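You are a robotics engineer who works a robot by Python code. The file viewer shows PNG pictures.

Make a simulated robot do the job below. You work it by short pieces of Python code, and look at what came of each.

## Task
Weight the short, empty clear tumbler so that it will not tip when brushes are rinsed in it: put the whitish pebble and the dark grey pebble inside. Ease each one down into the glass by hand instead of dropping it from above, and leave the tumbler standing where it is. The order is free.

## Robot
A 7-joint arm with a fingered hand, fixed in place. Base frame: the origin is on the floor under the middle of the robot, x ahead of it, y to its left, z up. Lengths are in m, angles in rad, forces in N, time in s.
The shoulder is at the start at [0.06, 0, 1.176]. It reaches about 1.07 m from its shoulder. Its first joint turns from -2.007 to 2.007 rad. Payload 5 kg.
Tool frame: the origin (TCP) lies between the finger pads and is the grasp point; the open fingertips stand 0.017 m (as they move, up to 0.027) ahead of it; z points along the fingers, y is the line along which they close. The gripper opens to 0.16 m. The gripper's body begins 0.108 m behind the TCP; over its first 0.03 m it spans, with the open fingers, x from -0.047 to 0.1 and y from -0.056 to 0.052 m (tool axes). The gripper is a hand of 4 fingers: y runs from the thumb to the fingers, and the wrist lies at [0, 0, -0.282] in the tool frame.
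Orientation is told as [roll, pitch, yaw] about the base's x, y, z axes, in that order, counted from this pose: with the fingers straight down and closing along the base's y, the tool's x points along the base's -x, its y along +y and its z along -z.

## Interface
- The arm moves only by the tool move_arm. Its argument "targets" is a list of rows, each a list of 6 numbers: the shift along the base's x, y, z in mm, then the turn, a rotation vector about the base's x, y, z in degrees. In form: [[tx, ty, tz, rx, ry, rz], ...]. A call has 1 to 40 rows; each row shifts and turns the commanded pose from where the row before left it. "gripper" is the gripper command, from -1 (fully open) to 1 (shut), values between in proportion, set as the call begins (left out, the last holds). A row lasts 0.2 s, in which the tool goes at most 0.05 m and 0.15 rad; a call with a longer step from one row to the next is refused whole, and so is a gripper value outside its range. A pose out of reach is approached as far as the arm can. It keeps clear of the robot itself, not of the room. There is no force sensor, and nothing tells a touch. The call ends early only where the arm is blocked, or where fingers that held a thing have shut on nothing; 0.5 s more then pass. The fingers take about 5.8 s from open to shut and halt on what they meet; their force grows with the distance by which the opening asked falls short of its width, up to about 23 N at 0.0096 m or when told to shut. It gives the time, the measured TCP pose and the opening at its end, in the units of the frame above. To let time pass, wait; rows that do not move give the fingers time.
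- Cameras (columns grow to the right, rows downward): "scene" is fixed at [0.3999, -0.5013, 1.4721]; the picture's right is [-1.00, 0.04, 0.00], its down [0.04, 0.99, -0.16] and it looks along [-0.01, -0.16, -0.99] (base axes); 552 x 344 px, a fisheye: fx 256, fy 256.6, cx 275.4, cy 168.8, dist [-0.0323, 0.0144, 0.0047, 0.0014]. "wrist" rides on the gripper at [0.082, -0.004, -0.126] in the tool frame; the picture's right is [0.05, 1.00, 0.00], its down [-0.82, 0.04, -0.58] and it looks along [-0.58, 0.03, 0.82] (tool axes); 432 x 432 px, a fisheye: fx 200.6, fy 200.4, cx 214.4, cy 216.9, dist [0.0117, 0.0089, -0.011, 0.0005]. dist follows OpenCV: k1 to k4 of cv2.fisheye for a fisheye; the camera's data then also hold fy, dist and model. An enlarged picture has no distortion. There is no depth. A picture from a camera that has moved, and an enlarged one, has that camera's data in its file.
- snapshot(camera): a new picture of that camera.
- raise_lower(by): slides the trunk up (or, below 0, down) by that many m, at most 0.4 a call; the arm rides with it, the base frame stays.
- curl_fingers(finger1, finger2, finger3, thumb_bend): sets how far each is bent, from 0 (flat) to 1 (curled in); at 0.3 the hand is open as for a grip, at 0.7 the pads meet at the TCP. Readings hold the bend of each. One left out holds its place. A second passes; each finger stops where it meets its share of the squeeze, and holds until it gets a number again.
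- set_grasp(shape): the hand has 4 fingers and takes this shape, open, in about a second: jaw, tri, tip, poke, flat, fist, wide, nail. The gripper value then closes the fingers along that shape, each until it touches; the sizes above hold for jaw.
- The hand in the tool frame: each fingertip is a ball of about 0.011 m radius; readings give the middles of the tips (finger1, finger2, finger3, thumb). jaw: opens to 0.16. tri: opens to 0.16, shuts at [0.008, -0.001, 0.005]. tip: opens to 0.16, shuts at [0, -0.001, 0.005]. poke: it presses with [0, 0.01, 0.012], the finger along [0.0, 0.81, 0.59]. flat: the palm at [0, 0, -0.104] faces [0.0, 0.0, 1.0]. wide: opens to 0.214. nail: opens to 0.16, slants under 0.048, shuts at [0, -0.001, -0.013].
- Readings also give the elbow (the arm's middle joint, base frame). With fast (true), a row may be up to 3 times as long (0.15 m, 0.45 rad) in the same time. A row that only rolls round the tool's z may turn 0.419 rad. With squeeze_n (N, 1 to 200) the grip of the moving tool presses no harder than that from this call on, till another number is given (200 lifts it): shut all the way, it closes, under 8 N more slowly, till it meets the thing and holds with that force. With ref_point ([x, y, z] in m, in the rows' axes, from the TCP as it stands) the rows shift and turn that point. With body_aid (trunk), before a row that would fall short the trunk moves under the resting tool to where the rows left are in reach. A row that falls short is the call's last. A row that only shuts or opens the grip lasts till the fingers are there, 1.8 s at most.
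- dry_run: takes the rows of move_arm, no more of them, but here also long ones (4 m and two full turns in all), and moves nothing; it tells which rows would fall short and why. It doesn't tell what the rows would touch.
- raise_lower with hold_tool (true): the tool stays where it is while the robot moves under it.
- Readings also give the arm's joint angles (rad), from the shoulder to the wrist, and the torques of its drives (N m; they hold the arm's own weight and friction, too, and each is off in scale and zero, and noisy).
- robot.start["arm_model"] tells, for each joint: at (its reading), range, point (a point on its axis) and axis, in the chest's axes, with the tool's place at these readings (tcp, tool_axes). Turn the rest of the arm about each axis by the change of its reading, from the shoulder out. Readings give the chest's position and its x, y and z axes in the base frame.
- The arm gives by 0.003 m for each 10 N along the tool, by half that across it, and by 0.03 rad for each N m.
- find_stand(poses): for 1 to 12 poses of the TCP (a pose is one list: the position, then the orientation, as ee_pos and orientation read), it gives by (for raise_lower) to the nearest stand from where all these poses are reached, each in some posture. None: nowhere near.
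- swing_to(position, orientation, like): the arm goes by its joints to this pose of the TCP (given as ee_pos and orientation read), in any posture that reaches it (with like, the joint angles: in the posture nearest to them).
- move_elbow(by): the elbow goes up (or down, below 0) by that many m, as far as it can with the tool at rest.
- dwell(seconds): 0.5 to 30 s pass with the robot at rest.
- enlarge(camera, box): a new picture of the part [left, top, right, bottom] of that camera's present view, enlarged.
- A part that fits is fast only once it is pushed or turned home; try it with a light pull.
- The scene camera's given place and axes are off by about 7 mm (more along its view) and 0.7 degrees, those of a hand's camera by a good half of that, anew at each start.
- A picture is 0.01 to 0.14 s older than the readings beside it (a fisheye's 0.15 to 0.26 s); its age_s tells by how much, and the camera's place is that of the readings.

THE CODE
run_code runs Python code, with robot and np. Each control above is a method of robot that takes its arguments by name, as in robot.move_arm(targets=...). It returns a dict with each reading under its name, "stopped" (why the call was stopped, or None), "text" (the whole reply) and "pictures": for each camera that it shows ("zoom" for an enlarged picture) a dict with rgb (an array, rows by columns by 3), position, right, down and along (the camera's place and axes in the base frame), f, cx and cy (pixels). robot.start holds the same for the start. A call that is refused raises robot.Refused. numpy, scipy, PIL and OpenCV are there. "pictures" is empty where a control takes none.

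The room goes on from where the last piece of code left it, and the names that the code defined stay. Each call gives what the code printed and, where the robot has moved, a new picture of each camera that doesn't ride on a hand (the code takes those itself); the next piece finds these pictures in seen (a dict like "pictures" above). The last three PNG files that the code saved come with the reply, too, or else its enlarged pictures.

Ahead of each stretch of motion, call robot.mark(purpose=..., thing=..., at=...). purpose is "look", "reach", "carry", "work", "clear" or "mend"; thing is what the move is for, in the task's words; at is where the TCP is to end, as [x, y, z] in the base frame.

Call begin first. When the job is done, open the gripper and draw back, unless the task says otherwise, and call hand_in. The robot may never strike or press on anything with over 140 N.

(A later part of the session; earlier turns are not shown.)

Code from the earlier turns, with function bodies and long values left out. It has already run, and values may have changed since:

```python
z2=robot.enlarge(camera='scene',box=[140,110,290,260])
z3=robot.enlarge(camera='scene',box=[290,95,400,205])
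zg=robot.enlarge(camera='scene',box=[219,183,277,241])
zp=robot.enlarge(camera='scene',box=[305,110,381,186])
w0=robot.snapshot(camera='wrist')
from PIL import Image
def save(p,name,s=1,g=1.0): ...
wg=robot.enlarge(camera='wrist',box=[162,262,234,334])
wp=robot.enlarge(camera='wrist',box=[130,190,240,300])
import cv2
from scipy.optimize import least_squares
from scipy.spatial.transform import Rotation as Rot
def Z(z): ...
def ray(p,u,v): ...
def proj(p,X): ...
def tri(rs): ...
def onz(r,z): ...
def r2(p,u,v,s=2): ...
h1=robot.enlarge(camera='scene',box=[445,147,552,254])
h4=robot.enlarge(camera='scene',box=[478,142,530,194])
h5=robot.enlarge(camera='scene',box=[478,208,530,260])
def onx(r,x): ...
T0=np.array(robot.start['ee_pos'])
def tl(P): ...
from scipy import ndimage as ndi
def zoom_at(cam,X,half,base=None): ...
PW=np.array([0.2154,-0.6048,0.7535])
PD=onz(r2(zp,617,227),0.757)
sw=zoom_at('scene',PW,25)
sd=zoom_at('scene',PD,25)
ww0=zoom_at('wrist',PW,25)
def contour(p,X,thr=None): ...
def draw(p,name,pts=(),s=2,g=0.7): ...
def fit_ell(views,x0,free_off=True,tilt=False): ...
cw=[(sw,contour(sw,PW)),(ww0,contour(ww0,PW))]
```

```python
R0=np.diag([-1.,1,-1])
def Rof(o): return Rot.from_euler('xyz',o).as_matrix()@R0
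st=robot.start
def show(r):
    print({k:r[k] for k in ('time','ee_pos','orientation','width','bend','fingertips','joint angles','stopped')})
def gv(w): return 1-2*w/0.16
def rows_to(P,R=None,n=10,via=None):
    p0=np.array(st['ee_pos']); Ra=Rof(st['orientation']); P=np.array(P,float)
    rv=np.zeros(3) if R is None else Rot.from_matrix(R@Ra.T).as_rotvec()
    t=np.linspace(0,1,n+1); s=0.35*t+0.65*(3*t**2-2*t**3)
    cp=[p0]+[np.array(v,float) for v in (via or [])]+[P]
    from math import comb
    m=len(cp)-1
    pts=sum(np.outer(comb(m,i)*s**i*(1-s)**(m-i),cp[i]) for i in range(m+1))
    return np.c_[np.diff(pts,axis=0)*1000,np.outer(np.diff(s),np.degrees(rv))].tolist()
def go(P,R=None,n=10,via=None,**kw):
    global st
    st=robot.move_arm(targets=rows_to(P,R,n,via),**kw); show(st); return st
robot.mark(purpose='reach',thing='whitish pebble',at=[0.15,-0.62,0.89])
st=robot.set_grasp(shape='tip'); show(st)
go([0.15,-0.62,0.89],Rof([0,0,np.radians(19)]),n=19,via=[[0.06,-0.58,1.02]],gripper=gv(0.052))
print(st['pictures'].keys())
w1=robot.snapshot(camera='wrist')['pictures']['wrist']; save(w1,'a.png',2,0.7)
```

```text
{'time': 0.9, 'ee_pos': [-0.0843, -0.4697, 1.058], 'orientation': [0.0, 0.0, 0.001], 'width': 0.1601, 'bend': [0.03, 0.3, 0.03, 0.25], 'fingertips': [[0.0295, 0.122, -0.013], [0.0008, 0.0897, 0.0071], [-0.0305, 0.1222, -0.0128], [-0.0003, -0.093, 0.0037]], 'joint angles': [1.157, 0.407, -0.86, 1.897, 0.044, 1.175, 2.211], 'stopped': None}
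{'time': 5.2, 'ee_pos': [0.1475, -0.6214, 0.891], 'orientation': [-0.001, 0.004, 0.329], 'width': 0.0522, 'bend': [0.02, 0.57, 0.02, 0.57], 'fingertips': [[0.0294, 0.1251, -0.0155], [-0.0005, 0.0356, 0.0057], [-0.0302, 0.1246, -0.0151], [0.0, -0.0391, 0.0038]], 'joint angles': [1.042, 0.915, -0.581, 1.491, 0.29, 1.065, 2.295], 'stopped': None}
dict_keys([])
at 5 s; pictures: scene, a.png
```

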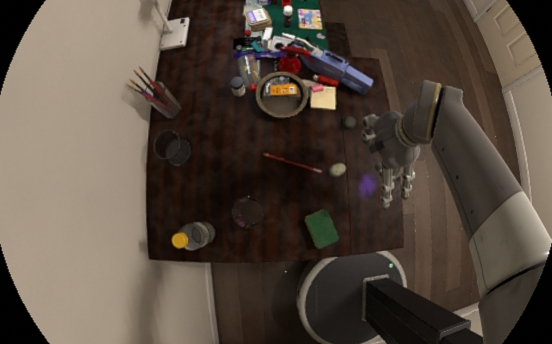

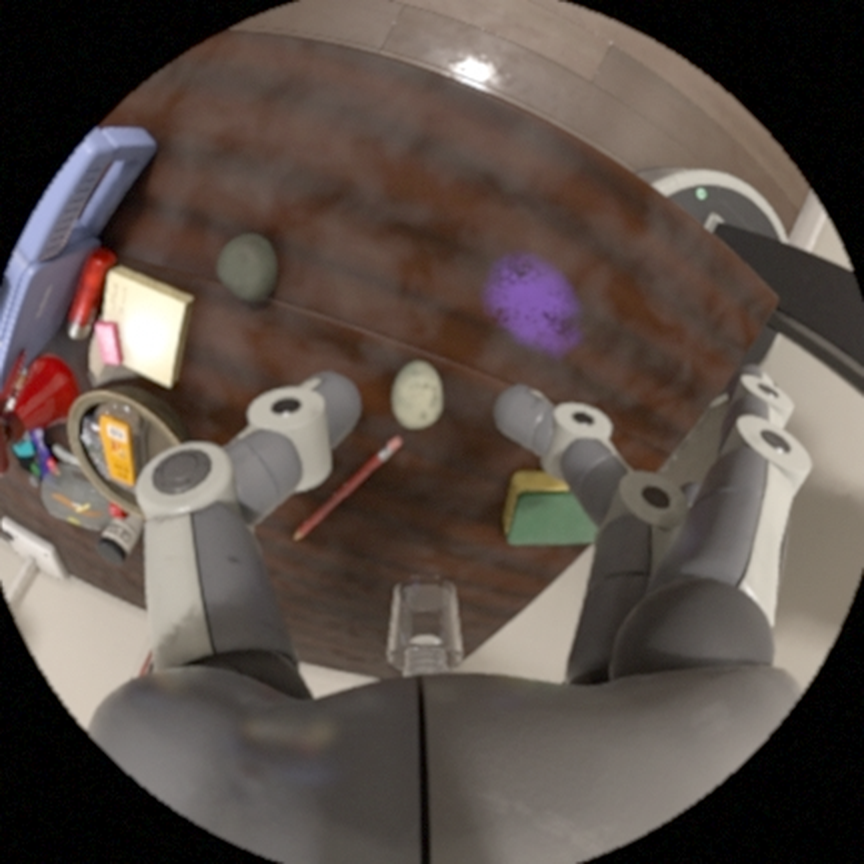

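```python
PG=np.array([0.468,-0.4975,0.80])
st1=st
ww1=zoom_at('wrist',PW,30,w1); wd1=zoom_at('wrist',PD,30,w1); wg1=zoom_at('wrist',PG,36,w1)
def totool(s,P): return Rof(s['orientation']).T@(np.array(P)-np.array(s['ee_pos']))
def tobase(s,P): return Rof(s['orientation'])@np.array(P)+np.array(s['ee_pos'])
def toolray(s,r): return totool(s,r[0]),Rof(s['orientation']).T@r[1]
for nm,u,v,x in (('tdip',286,405,0.013),('tpip',176,470,0.015),('ttip',332,401,0),('fdip',582,417,0.012),('fpip',655,496,0.013),('ftip',521,412,0.0),('f1dip',767,389,0.042),('f1pip',776,442,0.043)):
    print(nm,onx(toolray(st,r2(w1,u,v)),x))
W0=w0['pictures']['wrist']
for nm,u,v,x in (('tdip',185,403,0.013),('tpip',174,472,0.015),('f1dip',695,357,0.042),('f1pip',730,418,0.043)):
    print('open',nm,onx(toolray(robot.start,r2(W0,u,v)),x))
cw.append((ww1,contour(ww1,PW)))
print(fit_ell(cw,np.r_[PW,.027,.019,.015,0.3]))
draw(ww1,'a.png',[cw[-1][1][::4]]); draw(wd1,'b.png',[contour(wd1,PD)[::4]]); draw(wg1,'c.png')
```

```text
tdip [ 0.013  -0.0468 -0.0156]
tpip [ 0.015  -0.0678 -0.0528]
ttip [ 0.     -0.0374  0.0094]
fdip [ 0.012   0.0519 -0.0134]
fpip [ 0.013   0.0613 -0.0534]
ftip [0.     0.0362 0.0072]
f1dip [ 0.042  0.103 -0.038]
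f1pip [ 0.043   0.0766 -0.0686]
open tdip [ 0.013  -0.0887 -0.0139]
open tpip [ 0.015  -0.0702 -0.0529]
open f1dip [ 0.042   0.0873 -0.0174]
open f1pip [ 0.043   0.0714 -0.0577]
(array([ 0.2135, -0.6043,  0.7576,  0.0264,  0.0182,  0.0176,  0.3312,
       -0.    , -0.    , -0.0027, -0.0011,  0.0024,  0.0013,  0.0015,
       -0.0001,  0.0014, -0.0004, -0.0023]), np.float64(0.0004761678389913505))
at 5 s; pictures: a.png, b.png, c.png
```

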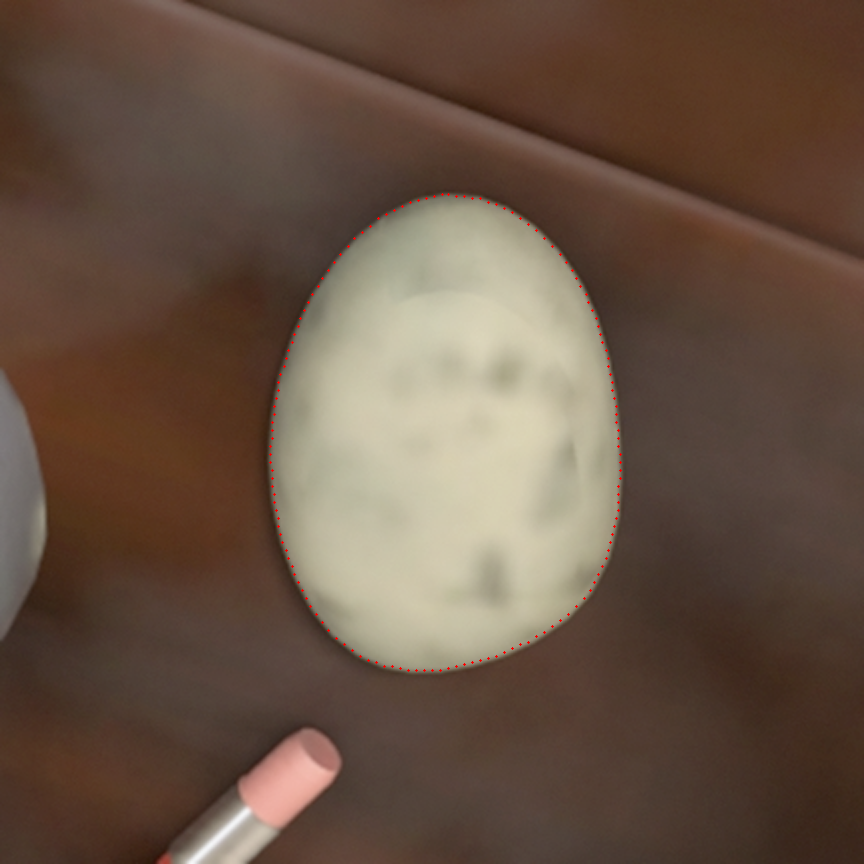

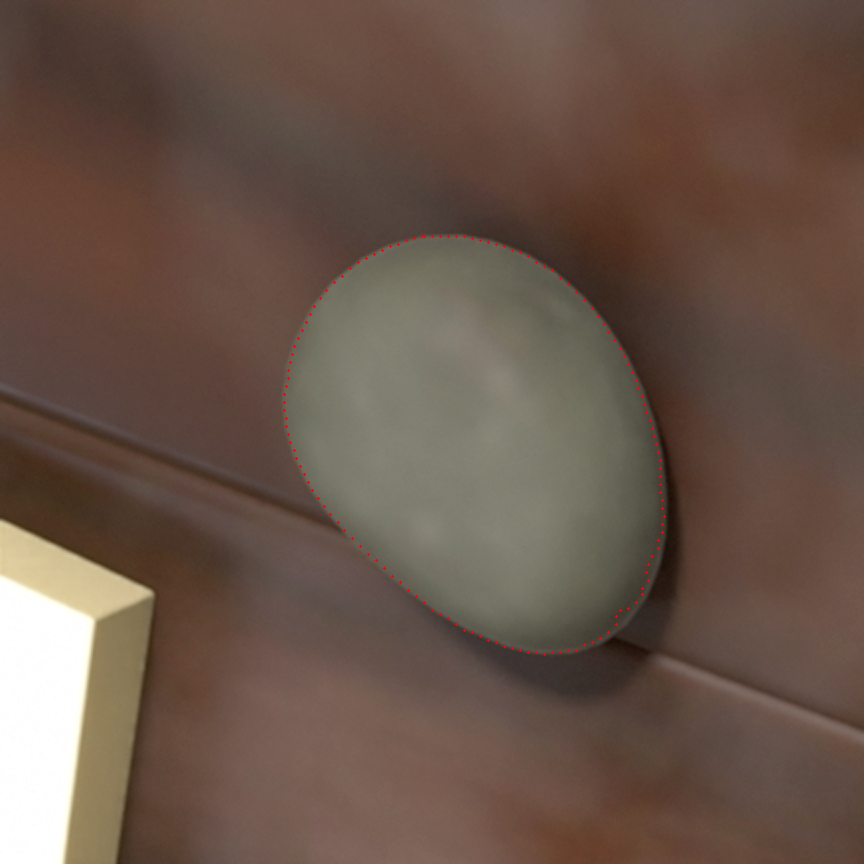

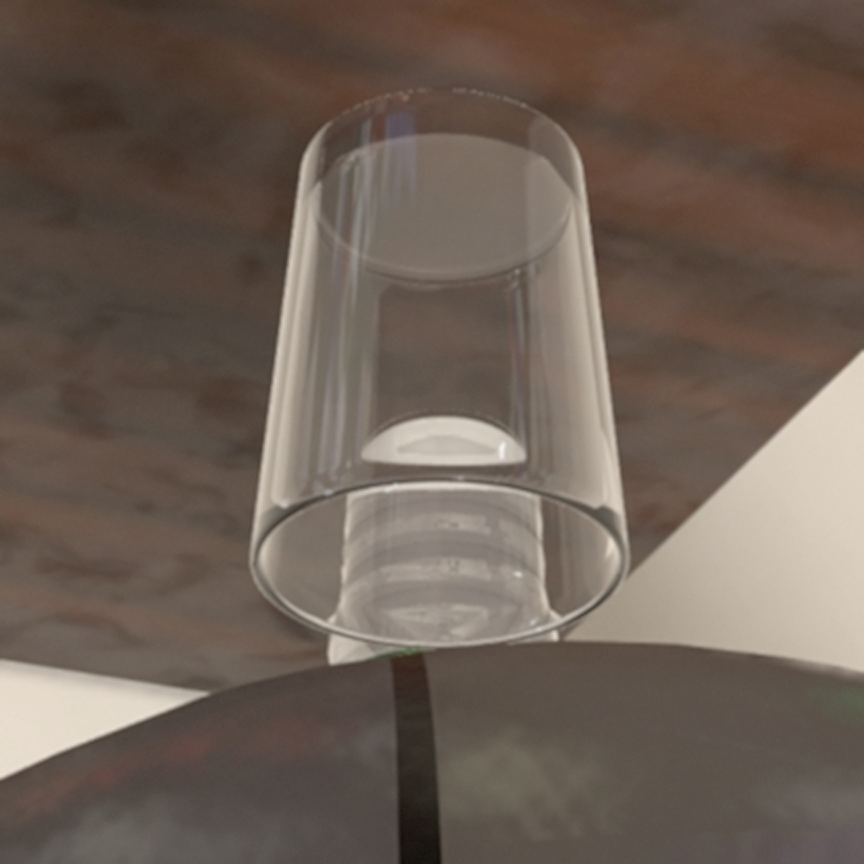

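```python
cd=[(sd,contour(sd,PD,0.82)),(wd1,contour(wd1,PD))]
print(fit_ell(cd,np.r_[PD,.023,.019,.017,0.7]))
# tiles of this wrist view, for later calibration
def tiles(cam,boxes): return [Z(robot.enlarge(camera=cam,box=b)) for b in boxes]
T1=tiles('wrist',[[40,90,170,220],[130,100,300,270],[130,200,220,290],[230,110,310,190],[230,210,310,290]])
S1=tiles('scene',[[250,130,350,230],[290,70,370,150],[290,190,370,270]])
im=np.hstack([T1[0]['rgb'],T1[2]['rgb']]); im2=np.hstack([T1[3]['rgb'],T1[4]['rgb']])
save({'rgb':im},'a.png',2,0.7); save({'rgb':im2},'b.png',2,0.7); save({'rgb':np.hstack([s['rgb'] for s in S1])},'c.png',1,0.7)
```

```text
(array([ 0.1616, -0.7463,  0.7562,  0.0231,  0.0201,  0.0194,  0.5538,
       -0.    , -0.    , -0.002 , -0.    ,  0.0014,  0.002 ,  0.    ,
       -0.0014]), np.float64(0.0005716430325588396))
at 5 s; pictures: a.png, b.png, c.png
```

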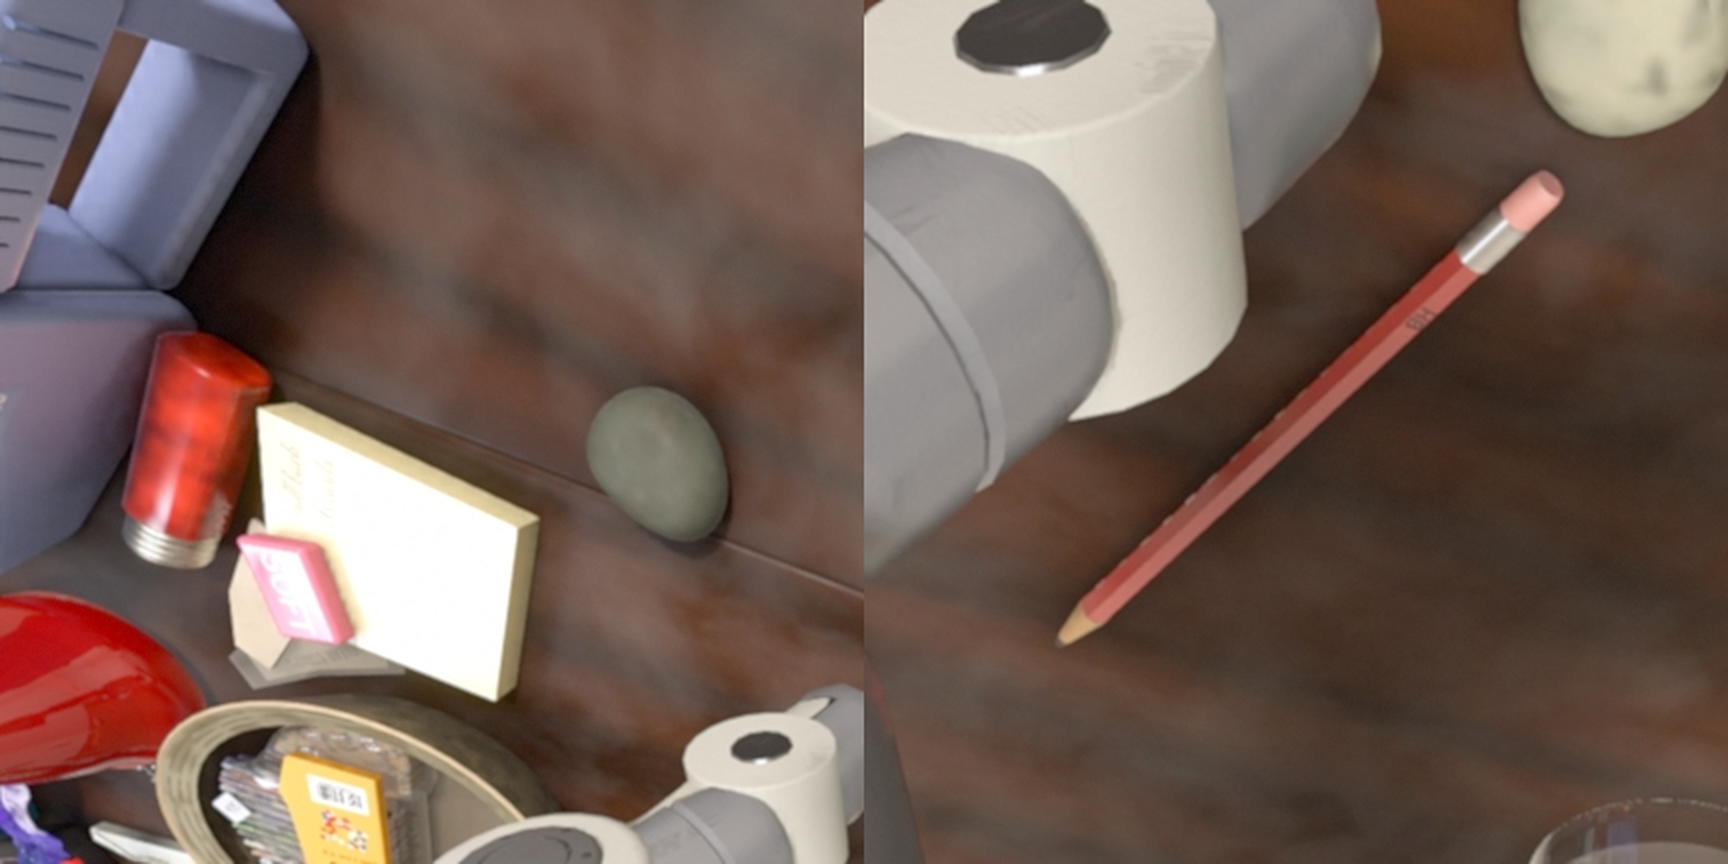

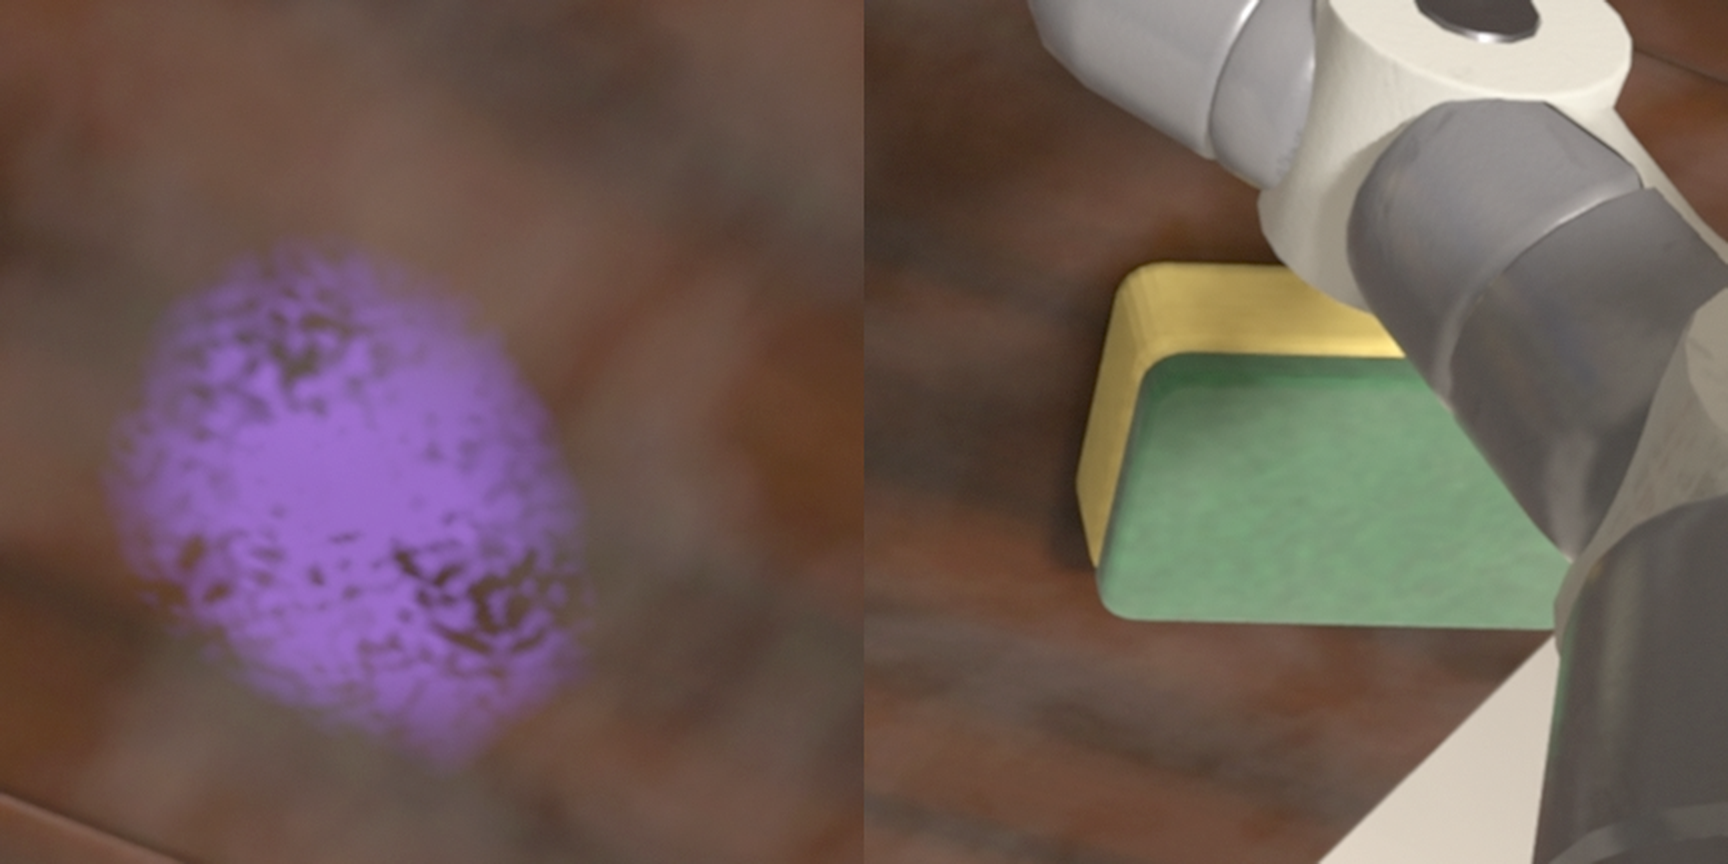

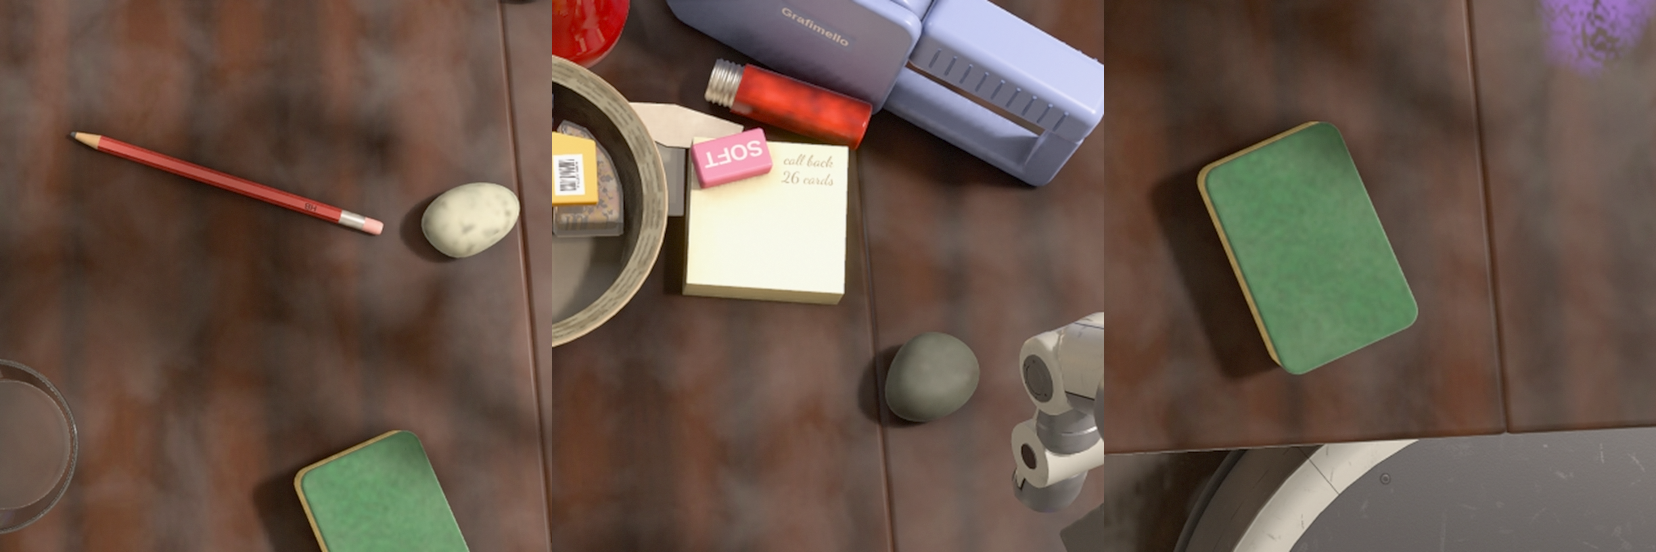

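```python
def cor(p,c):
    p=Z(p); q=dict(p); k=0 if np.allclose(p['position'],[0.3999,-0.5013,1.4721],atol=1e-3) else 6
    A=np.c_[p['right'],p['down'],p['along']]
    B=A@Rot.from_rotvec(c[k+3:k+6]).as_matrix()
    q['position']=p['position']+A@c[k:k+3]; q['right'],q['down'],q['along']=B.T
    return q
def px(p,u,v,s=2): return (Z(p),(u+.5)/s-.5,(v+.5)/s-.5)
def ortho(p,C,half,res=0.0003):
    n=int(half/res); g=np.arange(-n,n+1)*res
    X,Y=np.meshgrid(g,g); P=np.c_[X.ravel()+C[0],Y.ravel()+C[1],np.full(X.size,C[2])]
    uv=proj(p,P).reshape(2*n+1,2*n+1,2).astype(np.float32)
    return cv2.remap(p['rgb'],uv[...,0],uv[...,1],cv2.INTER_LINEAR)
def match(pa,pb,C,half=0.025,srch=0.012,res=0.0003):
    a=ortho(pa,C,half)[...,2].astype(np.float32); b=ortho(pb,C,half+srch)[...,2].astype(np.float32)
    hp=lambda x: ndi.gaussian_filter(x,2)-ndi.gaussian_filter(x,12)
    m=cv2.matchTemplate(hp(b),hp(a),cv2.TM_CCOEFF_NORMED); i,j=np.unravel_index(m.argmax(),m.shape)
    d=(np.array([j,i])-(m.shape[0]-1)/2)*res
    print('match',m.max(),d)
    return (pb,*proj(pb,C+np.r_[d,0])[0])
CS=onz(r2(z3,358,452,1),0.742); ss=zoom_at('scene',CS,25)
obs={'ptip':[px(S1[0],75,135,1),px(wp,216,659),px(T1[2],198,641)],
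'eraser':[px(sw,274,581),px(ww0,489,575),px(ww1,319,750)],
'n1':[px(sd,280,348),px(wd1,94,619)],'n1b':[px(sd,263,379),px(wd1,154,596)],
'n2':[px(zp,83,29),px(T1[0],497,700)],'n3':[px(S1[1],296,147,1),px(T1[0],257,407)],
'cfar':[px(z2,39,542,1),px(wg,757,688)],
'stain':[(ss,*proj(ss,CS)[0]),match(ss,Z(wp),CS),match(ss,T1[3],CS)]}
circ={'rim':[px(zg,*a) for a in ((304,556),(835,540),(578,279),(560,816))]+[px(wg1,*a) for a in ((250,562),(631,562),(440,478),(440,648))]+[px(wg,*a) for a in ((318,492),(560,500),(438,433),(440,562))],
'bot':[px(zg,*a) for a in ((422,545),(811,535),(622,343),(610,739))]+[px(wg1,*a) for a in ((315,203),(571,205),(445,134),(440,280))]+[px(wg,*a) for a in ((371,280),(543,285),(457,228),(455,336))]}
toolobs=[]
def BA():
    names=list(obs)
    X0=np.concatenate([tri([ray(*o) for o in obs[n]])[0] for n in names])
    sig=np.r_[.005,.005,.008,[.009]*3,.003,.003,.004,[.005]*3]
    def res(x):
        c=x[:12]; g=x[12:18]; out=list(c/sig)
        for i,n in enumerate(names):
            X=x[18+3*i:21+3*i]
            for p,u,v in obs[n]:
                o,d=ray(cor(p,c),u,v); out+=list(np.cross(X-o,d)/0.0005)
        for n,zz,rr in (('rim',g[2],g[3]),('bot',g[4],g[5])):
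            for p,u,v in circ[n]:
                P=onz(ray(cor(p,c),u,v),zz); out.append((np.linalg.norm(P[:2]-g[:2])-rr)/0.0006)
        for (p,u,v),X in toolobs:
            o,d=ray(cor(p,c),u,v); out+=list(np.cross(X-o,d)/0.0007)
        return np.array(out)
    s=least_squares(res,np.r_[np.zeros(12),.468,-.4975,.837,.04,.755,.0335,X0],x_scale=0.01)
    sd_=np.sqrt(np.diag(np.linalg.inv(s.jac.T@s.jac)))
    print('rms',np.sqrt(np.mean(s.fun**2)),'\ncal',s.x[:12],'\n   ',sd_[:12],'\nglass',s.x[12:18],sd_[12:18])
    for i,n in enumerate(names): print(n,s.x[18+3*i:21+3*i])
    return s.x[:12],s.x[12:18]
cal,G=BA()
ft=zoom_at('wrist',tobase(st,[0,0,0.0]),75,w1)
def ballpts(p,X,r=0.011):
    d=X-p['position']; d/=np.linalg.norm(d); a=np.cross(d,[0.3,0.1,1]); a/=np.linalg.norm(a); b=np.cross(d,a); t=np.linspace(0,2*np.pi,60)
    return proj(p,X+r*(np.outer(np.cos(t),a)+np.outer(np.sin(t),b)))
q=cor(ft,cal); draw(ft,'a.png',[ballpts(q,tobase(st,st['fingertips'][i])) for i in (1,3)])
sh=zoom_at('scene',tobase(st,[0,0.03,0.0]),56); q=cor(sh,cal); draw(sh,'b.png',[ballpts(q,tobase(st,st['fingertips'][i])) for i in range(4)])
```

```text
match 0.8940373 [ 0.0012 -0.0024]
match 0.8960914 [-0.0006  0.0027]
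rms 0.5450210137488145 
cal [ 0.0009  0.0012 -0.0005  0.005   0.0068  0.0059 -0.0002 -0.0013 -0.0016
 -0.0008  0.0038 -0.0035] 
    [0.0031 0.0031 0.0038 0.0036 0.0039 0.0032 0.0024 0.0026 0.0032 0.0015
 0.0025 0.0034] 
glass [ 0.4629 -0.4968  0.8401  0.0401  0.7588  0.0325] [0.002  0.002  0.0034 0.0002 0.0035 0.0002]
ptip [ 0.4207 -0.6613  0.7527]
eraser [ 0.2573 -0.6016  0.7526]
n1 [ 0.1966 -0.7898  0.7617]
n1b [ 0.1966 -0.7892  0.7491]
n2 [ 0.2735 -0.7989  0.7597]
n3 [ 0.1874 -0.8652  0.7623]
cfar [ 0.7982 -0.3528  0.745 ]
stain [ 0.1172 -0.5509  0.7486]
at 5 s; pictures: a.png, b.png
```

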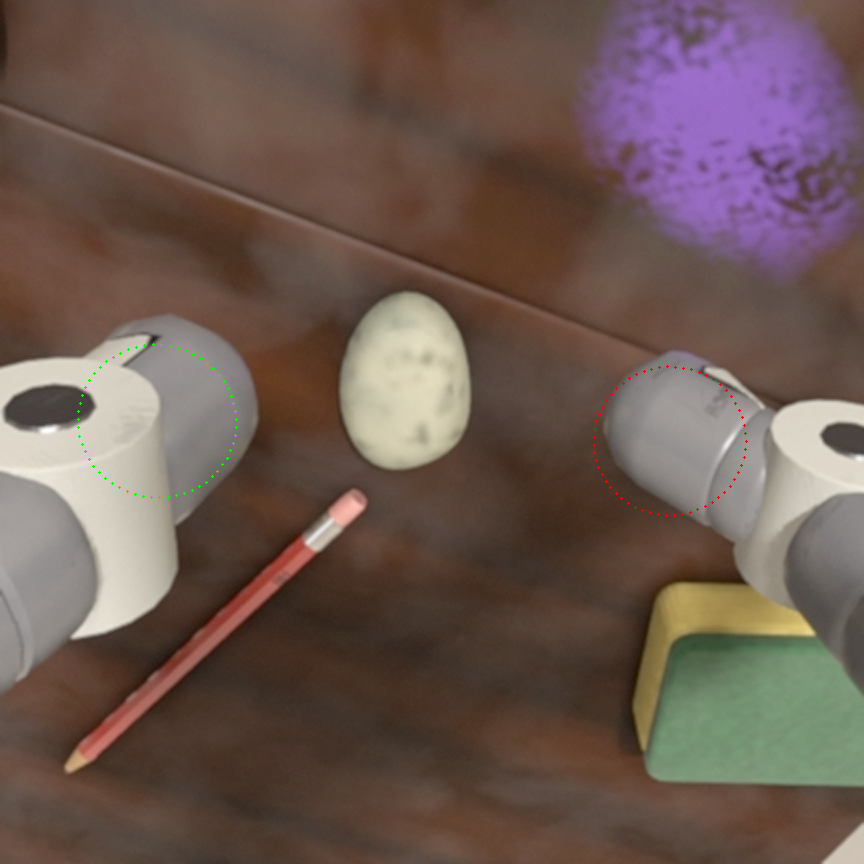

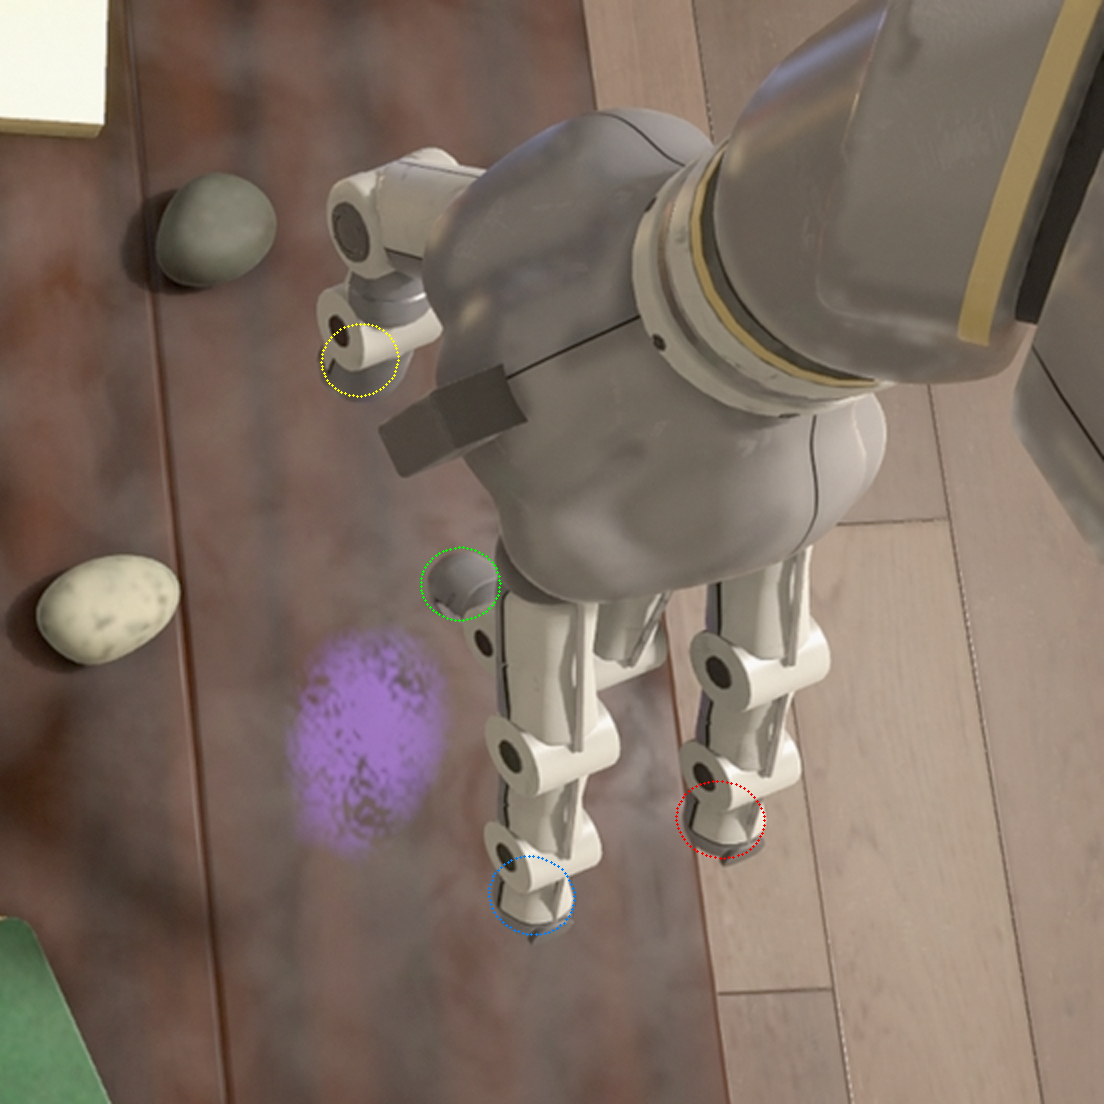

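```python
toolobs=[(px(ft,170,404),tobase(st,[0,-0.0389,0.004])),(px(ft,677,424),tobase(st,[0,0.036,0.006])),
(px(sh,362,361),tobase(st,[0,-0.0389,0.004])),(px(sh,462,584),tobase(st,[0,0.036,0.006])),(px(sh,534,899),tobase(st,[-0.03,0.1248,-0.0153])),(px(sh,724,824),tobase(st,[0.03,0.1248,-0.0153])),
(px(h4,165,486),tobase(robot.start,[0,-0.0925,0.004])),(px(h5,163,561),tobase(robot.start,[-0.03,0.0898,0.0073]))]
plane={'ptip':0.0036,'eraser':0.0036,'n1b':0,'cfar':-0.001,'stain':0}
def BA():
    names=list(obs)
    X0=np.concatenate([tri([ray(*o) for o in obs[n]])[0] for n in names])
    sig=np.r_[.005,.005,.008,[.009]*3,.003,.003,.004,[.005]*3]
    def res(x):
        c=x[:12]; g=x[12:19]; out=list(c/sig)
        for i,n in enumerate(names):
            X=x[19+3*i:22+3*i]
            for p,u,v in obs[n]:
                o,d=ray(cor(p,c),u,v); out+=list(np.cross(X-o,d)/0.0006)
            if n in plane: out.append((X[2]-plane[n]-g[6])/0.0007)
        for n,zz,rr in (('rim',g[2],g[3]),('bot',g[4],g[5])):
            for p,u,v in circ[n]:
                P=onz(ray(cor(p,c),u,v),zz); out.append((np.linalg.norm(P[:2]-g[:2])-rr)/0.0007)
        for (p,u,v),X in toolobs:
            o,d=ray(cor(p,c),u,v); out+=list(np.cross(X-o,d)/0.0008)
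        return np.array(out)
    s=least_squares(res,np.r_[np.zeros(12),.468,-.4975,.837,.04,.755,.0335,.745,X0],x_scale=0.01)
    sd_=np.sqrt(np.diag(np.linalg.inv(s.jac.T@s.jac)))
    print('rms',np.sqrt(np.mean(s.fun**2)),'\ncal',s.x[:12],'\n   ',sd_[:12],'\nglass',s.x[12:19],sd_[12:19])
    return s.x[:12],s.x[12:19]
cal,G=BA()
EW=fit_ell([(cor(p,cal),c) for p,c in cw],np.r_[PW,.027,.019,.015,0.3],tilt=True); print(EW)
ED=fit_ell([(cor(p,cal),c) for p,c in cd],np.r_[PD,.023,.019,.017,0.7]); print(ED)
def joints(s,p,L):
    for nm,u,v,x in L: print(nm,onx(toolray(s,r2(cor(p,cal),u,v)),x))
joints(st,w1,(('tdip',286,405,0.0135),('tpip',176,470,0.015),('fdip',582,417,0.012),('fpip',655,496,0.013),('f1dip',767,389,0.042),('f1pip',776,442,0.043)))
joints(st,sh,(('tdip',339,331,-0.0135),('tpip',351,232,-0.015),('fdip',484,642,-0.012),('f1dip',506,857,-0.042),('f1pip',511,757,-0.043)))
joints(robot.start,W0,(('tdip',185,403,0.0135),('tpip',174,472,0.015),('f1dip',695,357,0.042),('f1pip',730,418,0.043)))
joints(robot.start,h4,(('tdip',241,492,-0.0135),('tpip',488,546,-0.015)))
joints(robot.start,h5,(('fdip',240,569,-0.042),('fpip',446,544,-0.043)))
```

```text
rms 0.5147856255996551 
cal [ 0.0018  0.0019  0.0012  0.0074  0.0055  0.0063 -0.0012  0.0006 -0.002
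 -0.0015  0.0039 -0.0019] 
    [0.0021 0.0022 0.0013 0.0031 0.0033 0.0023 0.0006 0.0006 0.0008 0.0009
 0.0015 0.0023] 
glass [ 0.4626 -0.4981  0.8428  0.0399  0.7619  0.0323  0.7511] [0.0009 0.0007 0.0009 0.0002 0.001  0.0002 0.0011]
(array([ 0.2108, -0.6042,  0.7628,  0.0263,  0.0181,  0.0171,  0.333 ,
       -0.009 , -0.1094, -0.0011,  0.0003,  0.0016,  0.0011, -0.0006,
       -0.0004, -0.    ,  0.0003, -0.0012]), np.float64(0.00047425218116199495))
(array([ 0.1589, -0.746 ,  0.7616,  0.0229,  0.0199,  0.0193,  0.5532,
       -0.    , -0.    ,  0.0003,  0.0001, -0.0002, -0.0003, -0.0001,
        0.0002]), np.float64(0.0005700282182181243))
tdip [ 0.0135 -0.0474 -0.0178]
tpip [ 0.015  -0.0689 -0.0544]
fdip [ 0.012   0.0517 -0.0145]
fpip [ 0.013   0.0612 -0.0548]
f1dip [ 0.042   0.1047 -0.0381]
f1pip [ 0.043   0.0775 -0.0695]
tdip [-0.0135 -0.0469 -0.0202]
tpip [-0.015  -0.0664 -0.0562]
fdip [-0.012   0.0528 -0.0159]
f1dip [-0.042   0.1081 -0.0368]
f1pip [-0.043   0.081  -0.0684]
tdip [ 0.0135 -0.089  -0.0163]
tpip [ 0.015  -0.0713 -0.0545]
f1dip [ 0.042   0.0883 -0.0174]
f1pip [ 0.043   0.072  -0.0584]
tdip [-0.0135 -0.0864 -0.0207]
tpip [-0.015  -0.069  -0.0577]
fdip [-0.042   0.0839 -0.0207]
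fpip [-0.043   0.07   -0.0595]
at 5 s; pictures: none, as the robot has not moved
```

```python
def T3(*L): 
    X,e=tri([r2(cor(p,cal),u,v) for p,u,v in L]); return X,np.array(e)
print(T3((sw,531,581),(ww0,472,487),(ww1,490,578)))
print(T3((sw,605,592),(ww0,482,428),(ww1,552,485)))
print(T3((sw,657,532),(ww0,420,386),(ww1,503,372)))
print(T3((sw,657,532),(ww0,457,382),(ww1,503,372)))
print(T3((sw,630,490),(ww0,420,386),(ww1,447,360)))
ims=[]
for zz in (0.763,0.776):
    ims.append(np.hstack([ortho(cor(p,cal),np.array([0.211,-0.604,zz]),0.04,0.0002) for p in (sw,ww1,ww0)]))
save({'rgb':np.vstack(ims)},'a.png',1.5,0.9)
ims=np.hstack([ortho(cor(p,cal),np.array([0.159,-0.746,0.763]),0.04,0.0002) for p in (sd,wd1)])
save({'rgb':ims},'b.png',1.5,0.6)
```

```text
(array([ 0.2177, -0.5973,  0.7742]), array([0.0003, 0.0005, 0.0006]))
(array([ 0.2052, -0.595 ,  0.773 ]), array([0.0002, 0.0006, 0.0007]))
(array([ 0.1953, -0.6046,  0.7735]), array([0.0004, 0.0004, 0.0005]))
(array([ 0.196 , -0.6026,  0.7714]), array([0.0029, 0.0038, 0.0014]))
(array([ 0.1987, -0.6093,  0.7695]), array([0.0038, 0.0035, 0.0003]))
at 5 s; pictures: a.png, b.png
```

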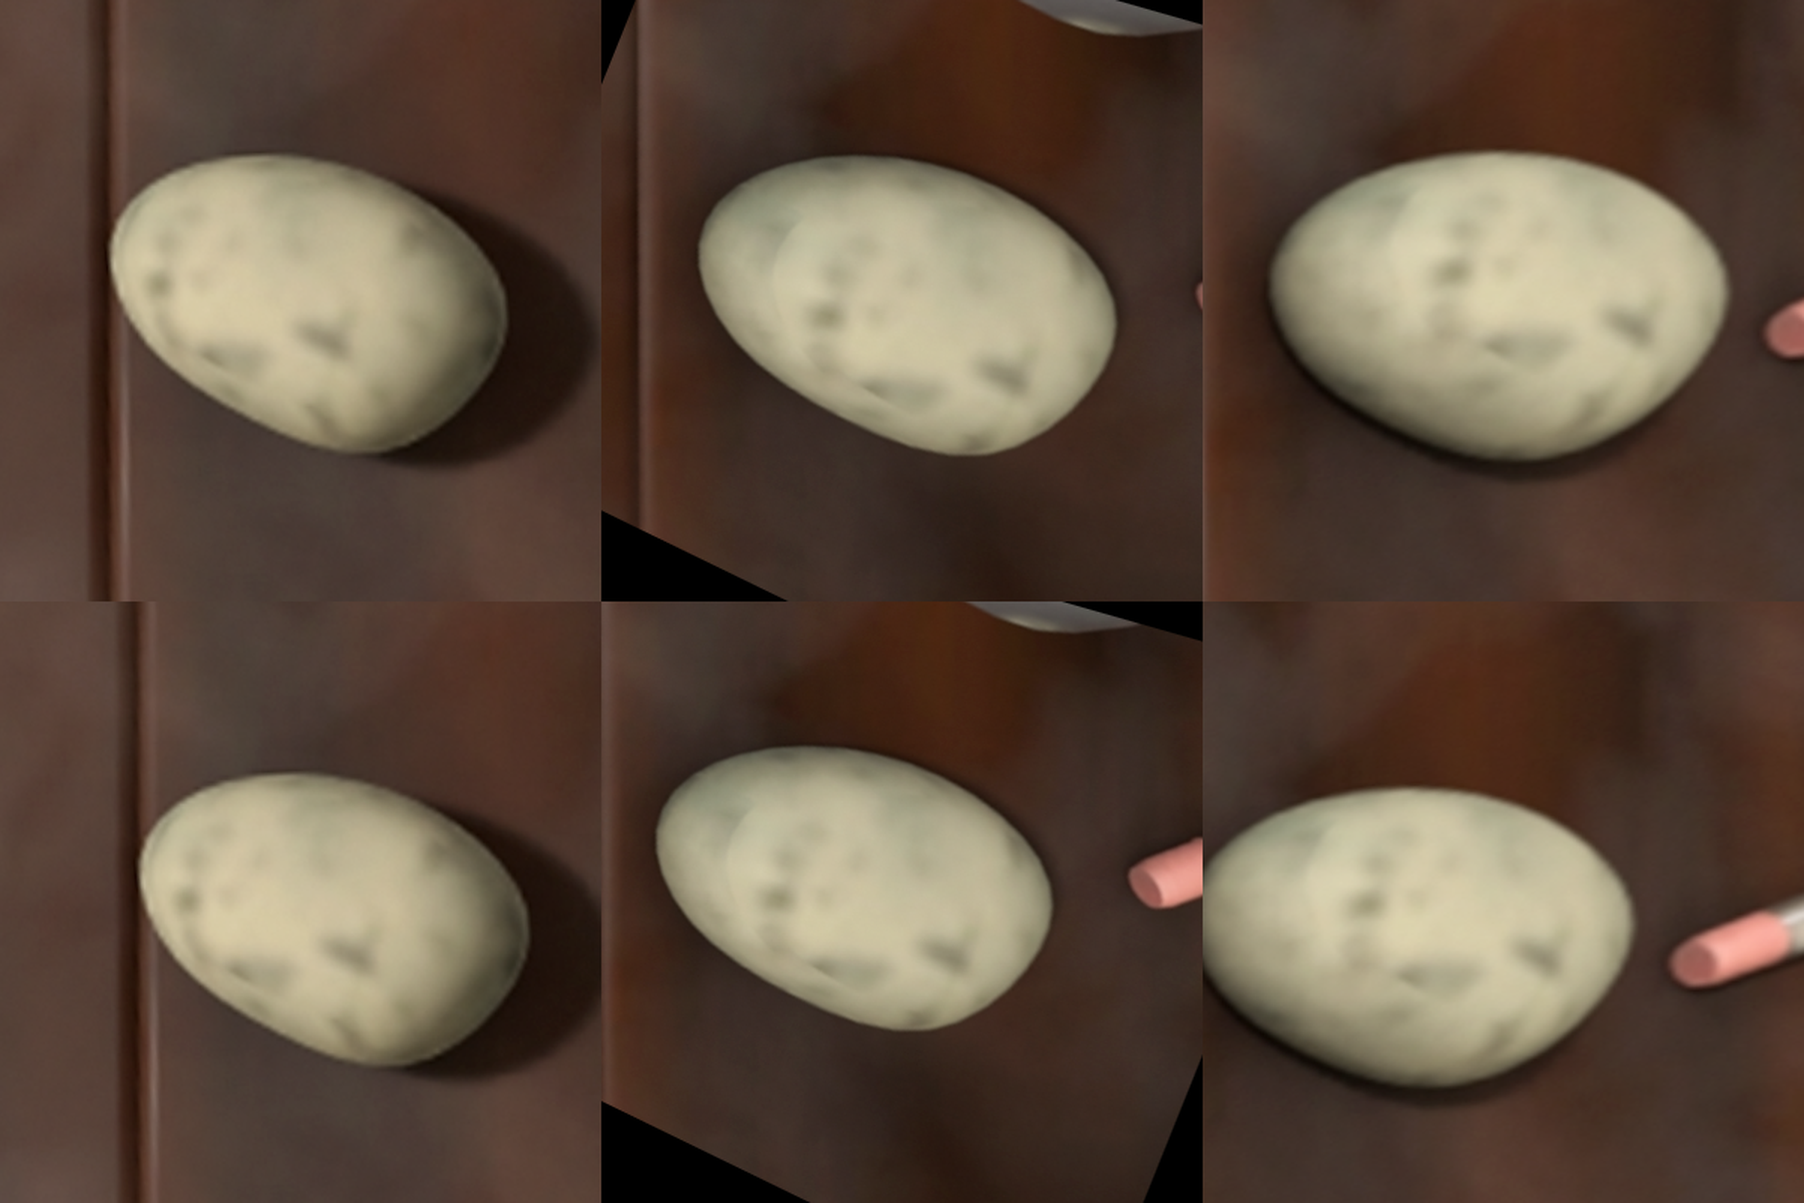

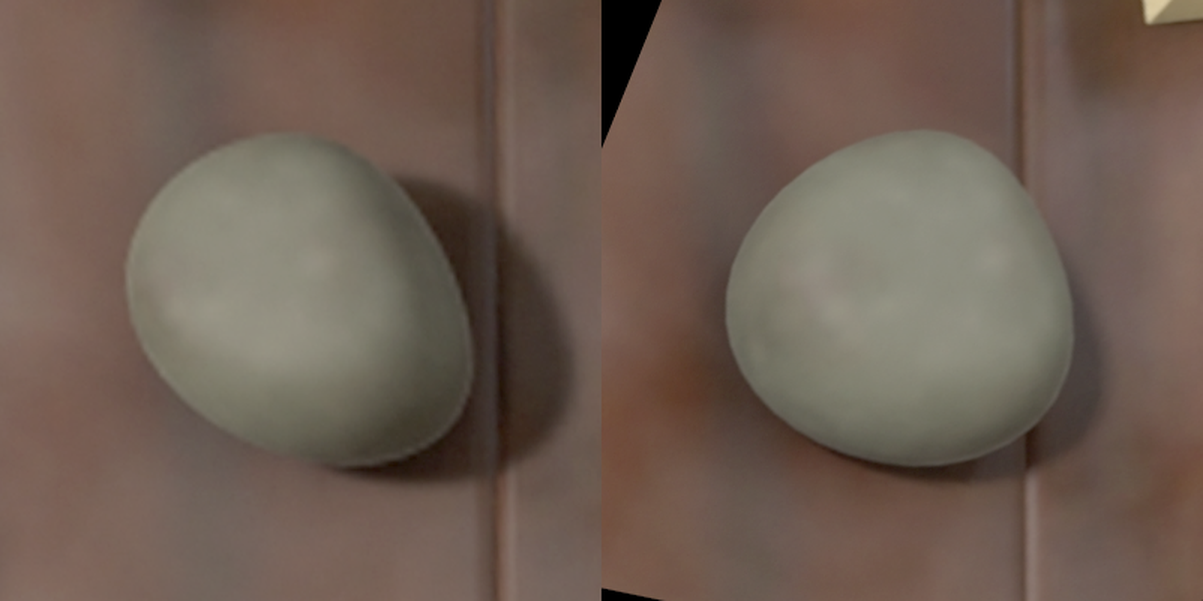

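```python
robot.mark(purpose='reach',thing='whitish pebble',at=[0.20,-0.575,0.77])
st=robot.curl_fingers(finger2=0.78,thumb_bend=0.40); show(st); print(st['text'])
w2=robot.snapshot(camera='wrist')['pictures']['wrist']; save(w2,'a.png',2,0.7)
f2=Z(robot.enlarge(camera='wrist',box=[50,120,320,390])); save(f2,'b.png',2,0.8)
```

```text
{'time': 6.5, 'ee_pos': [0.148, -0.6216, 0.8909], 'orientation': [-0.001, 0.004, 0.329], 'width': 0.1868, 'bend': [0.02, 0.75, 0.02, 0.42], 'fingertips': [[0.0294, 0.1251, -0.0155], [-0.0005, 0.001, -0.0037], [-0.0302, 0.1246, -0.0151], [-0.0002, -0.0733, 0.0045]], 'joint angles': [1.042, 0.915, -0.581, 1.491, 0.291, 1.065, 2.295], 'stopped': None}
time: 6.5
ee_pos: [0.148, -0.6216, 0.8909]
orientation: [-0.001, 0.004, 0.329]
width: 0.1868
shape: fingers
bend: [0.02, 0.75, 0.02, 0.42]
fingertips: [[0.0294, 0.1251, -0.0155], [-0.0005, 0.001, -0.0037], [-0.0302, 0.1246, -0.0151], [-0.0002, -0.0733, 0.0045]]
joint angles: [1.042, 0.915, -0.581, 1.491, 0.291, 1.065, 2.295]
joint torques: [1.03, -27.44, -6.36, -8.68, 0.23, -0.05, 0.2]
elbow: [0.2052, -0.2918, 1.3891]
trunk travel left (down, up): [-0.785, 0.205]
chest position: [0.001, 0.0001, 1.1772]
chest axes: [[1.0, 0.0, 0.0], [0.0, 1.0, 0.0002], [0.0, -0.0002, 1.0]]
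at 6 s; pictures: scene, a.png, b.png
```

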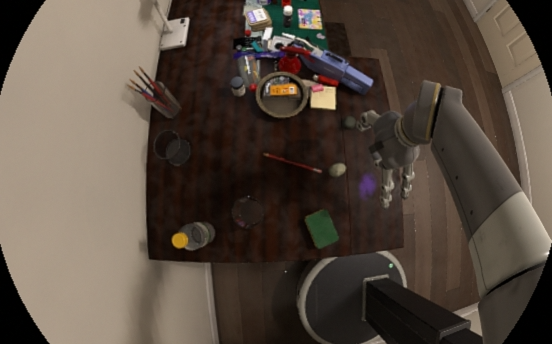

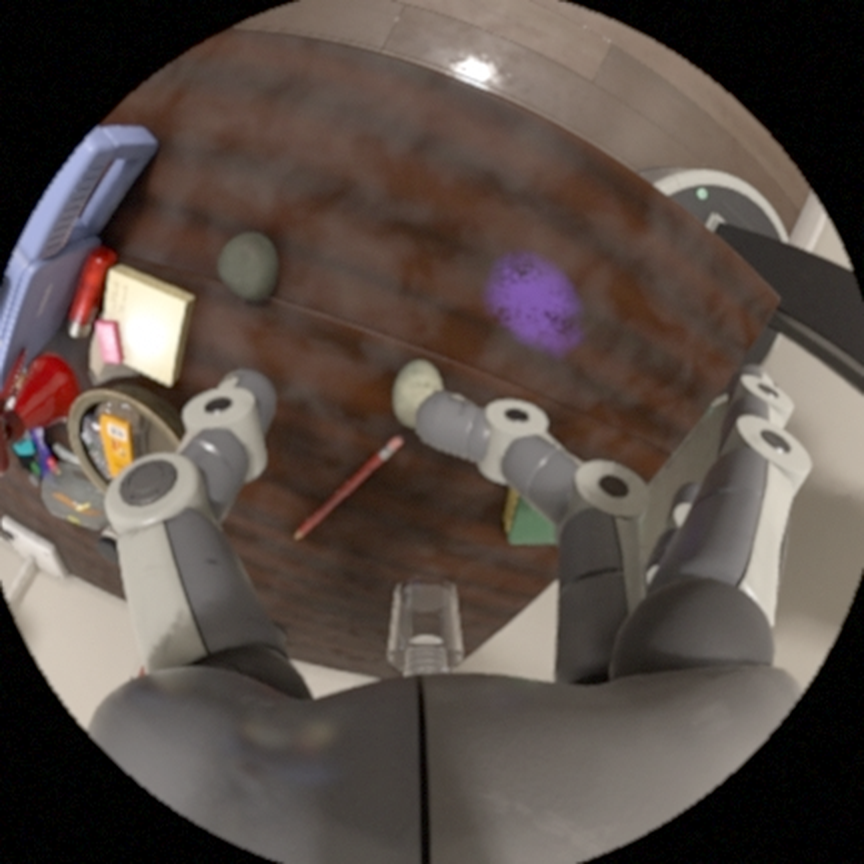

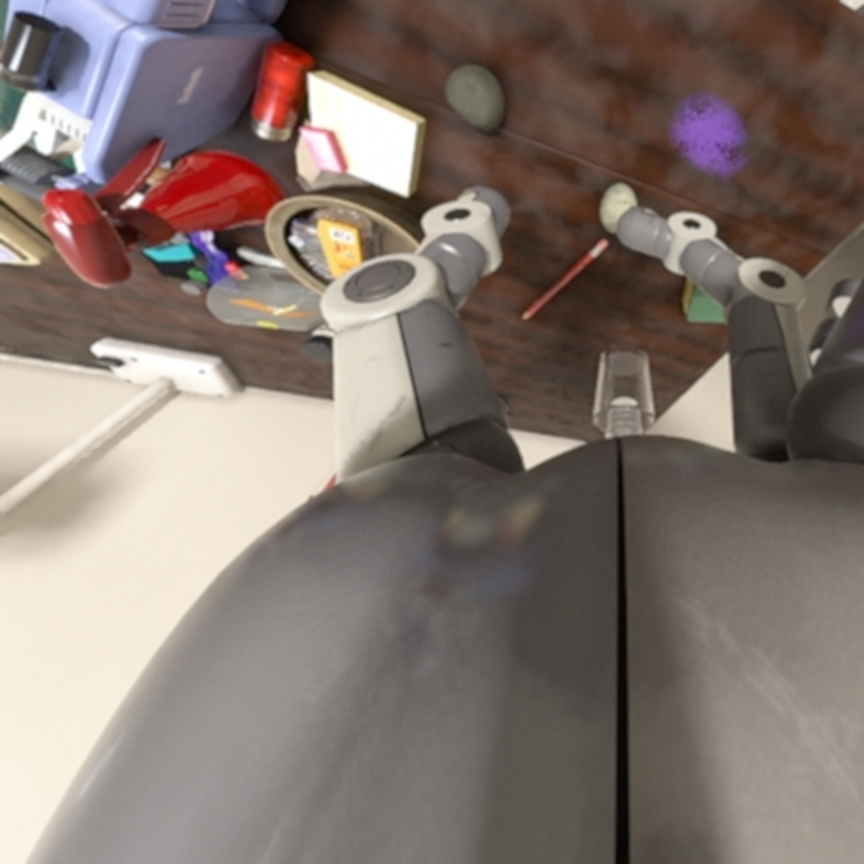

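```python
joints(st,w2,(('tdip',217,405,0.0135),('tpip',148,483,0.015),('fdip',517,414,0.012),('fpip',614,485,0.013)))
for z in (zg,):
    q=cor(z,cal)
    P=np.array([onz(r2(q,*a),G[2]) for a in ((319,556),(820,540),(578,295),(560,801))]); print(np.linalg.norm(P[:,:2]-G[:2],axis=1))
q=cor(z2,cal); print('bottle base',onz(r2(q,268,422,1),0.751),'cap at .2',onz(r2(q,174,460,1),0.95))
q=cor(S1[2],cal); print('sponge',[onz(r2(q,u-1104,v,1),0.78) for u,v in ((1207,170),(1333,120),(1420,318),(1292,378))])
```

```text
tdip [ 0.0135 -0.0725 -0.0189]
tpip [ 0.015  -0.0751 -0.0604]
fdip [ 0.012   0.0283 -0.0147]
fpip [ 0.013   0.0498 -0.0501]
[0.0373 0.0378 0.0371 0.0378]
bottle base [ 0.6013 -0.4447  0.751 ] cap at .2 [ 0.6033 -0.4398  0.95  ]
sponge [array([ 0.3126, -0.4765,  0.78  ]), array([ 0.2551, -0.4955,  0.78  ]), array([ 0.2242, -0.4087,  0.78  ]), array([ 0.2819, -0.3865,  0.78  ])]
at 6 s; pictures: none, as the robot has not moved
```

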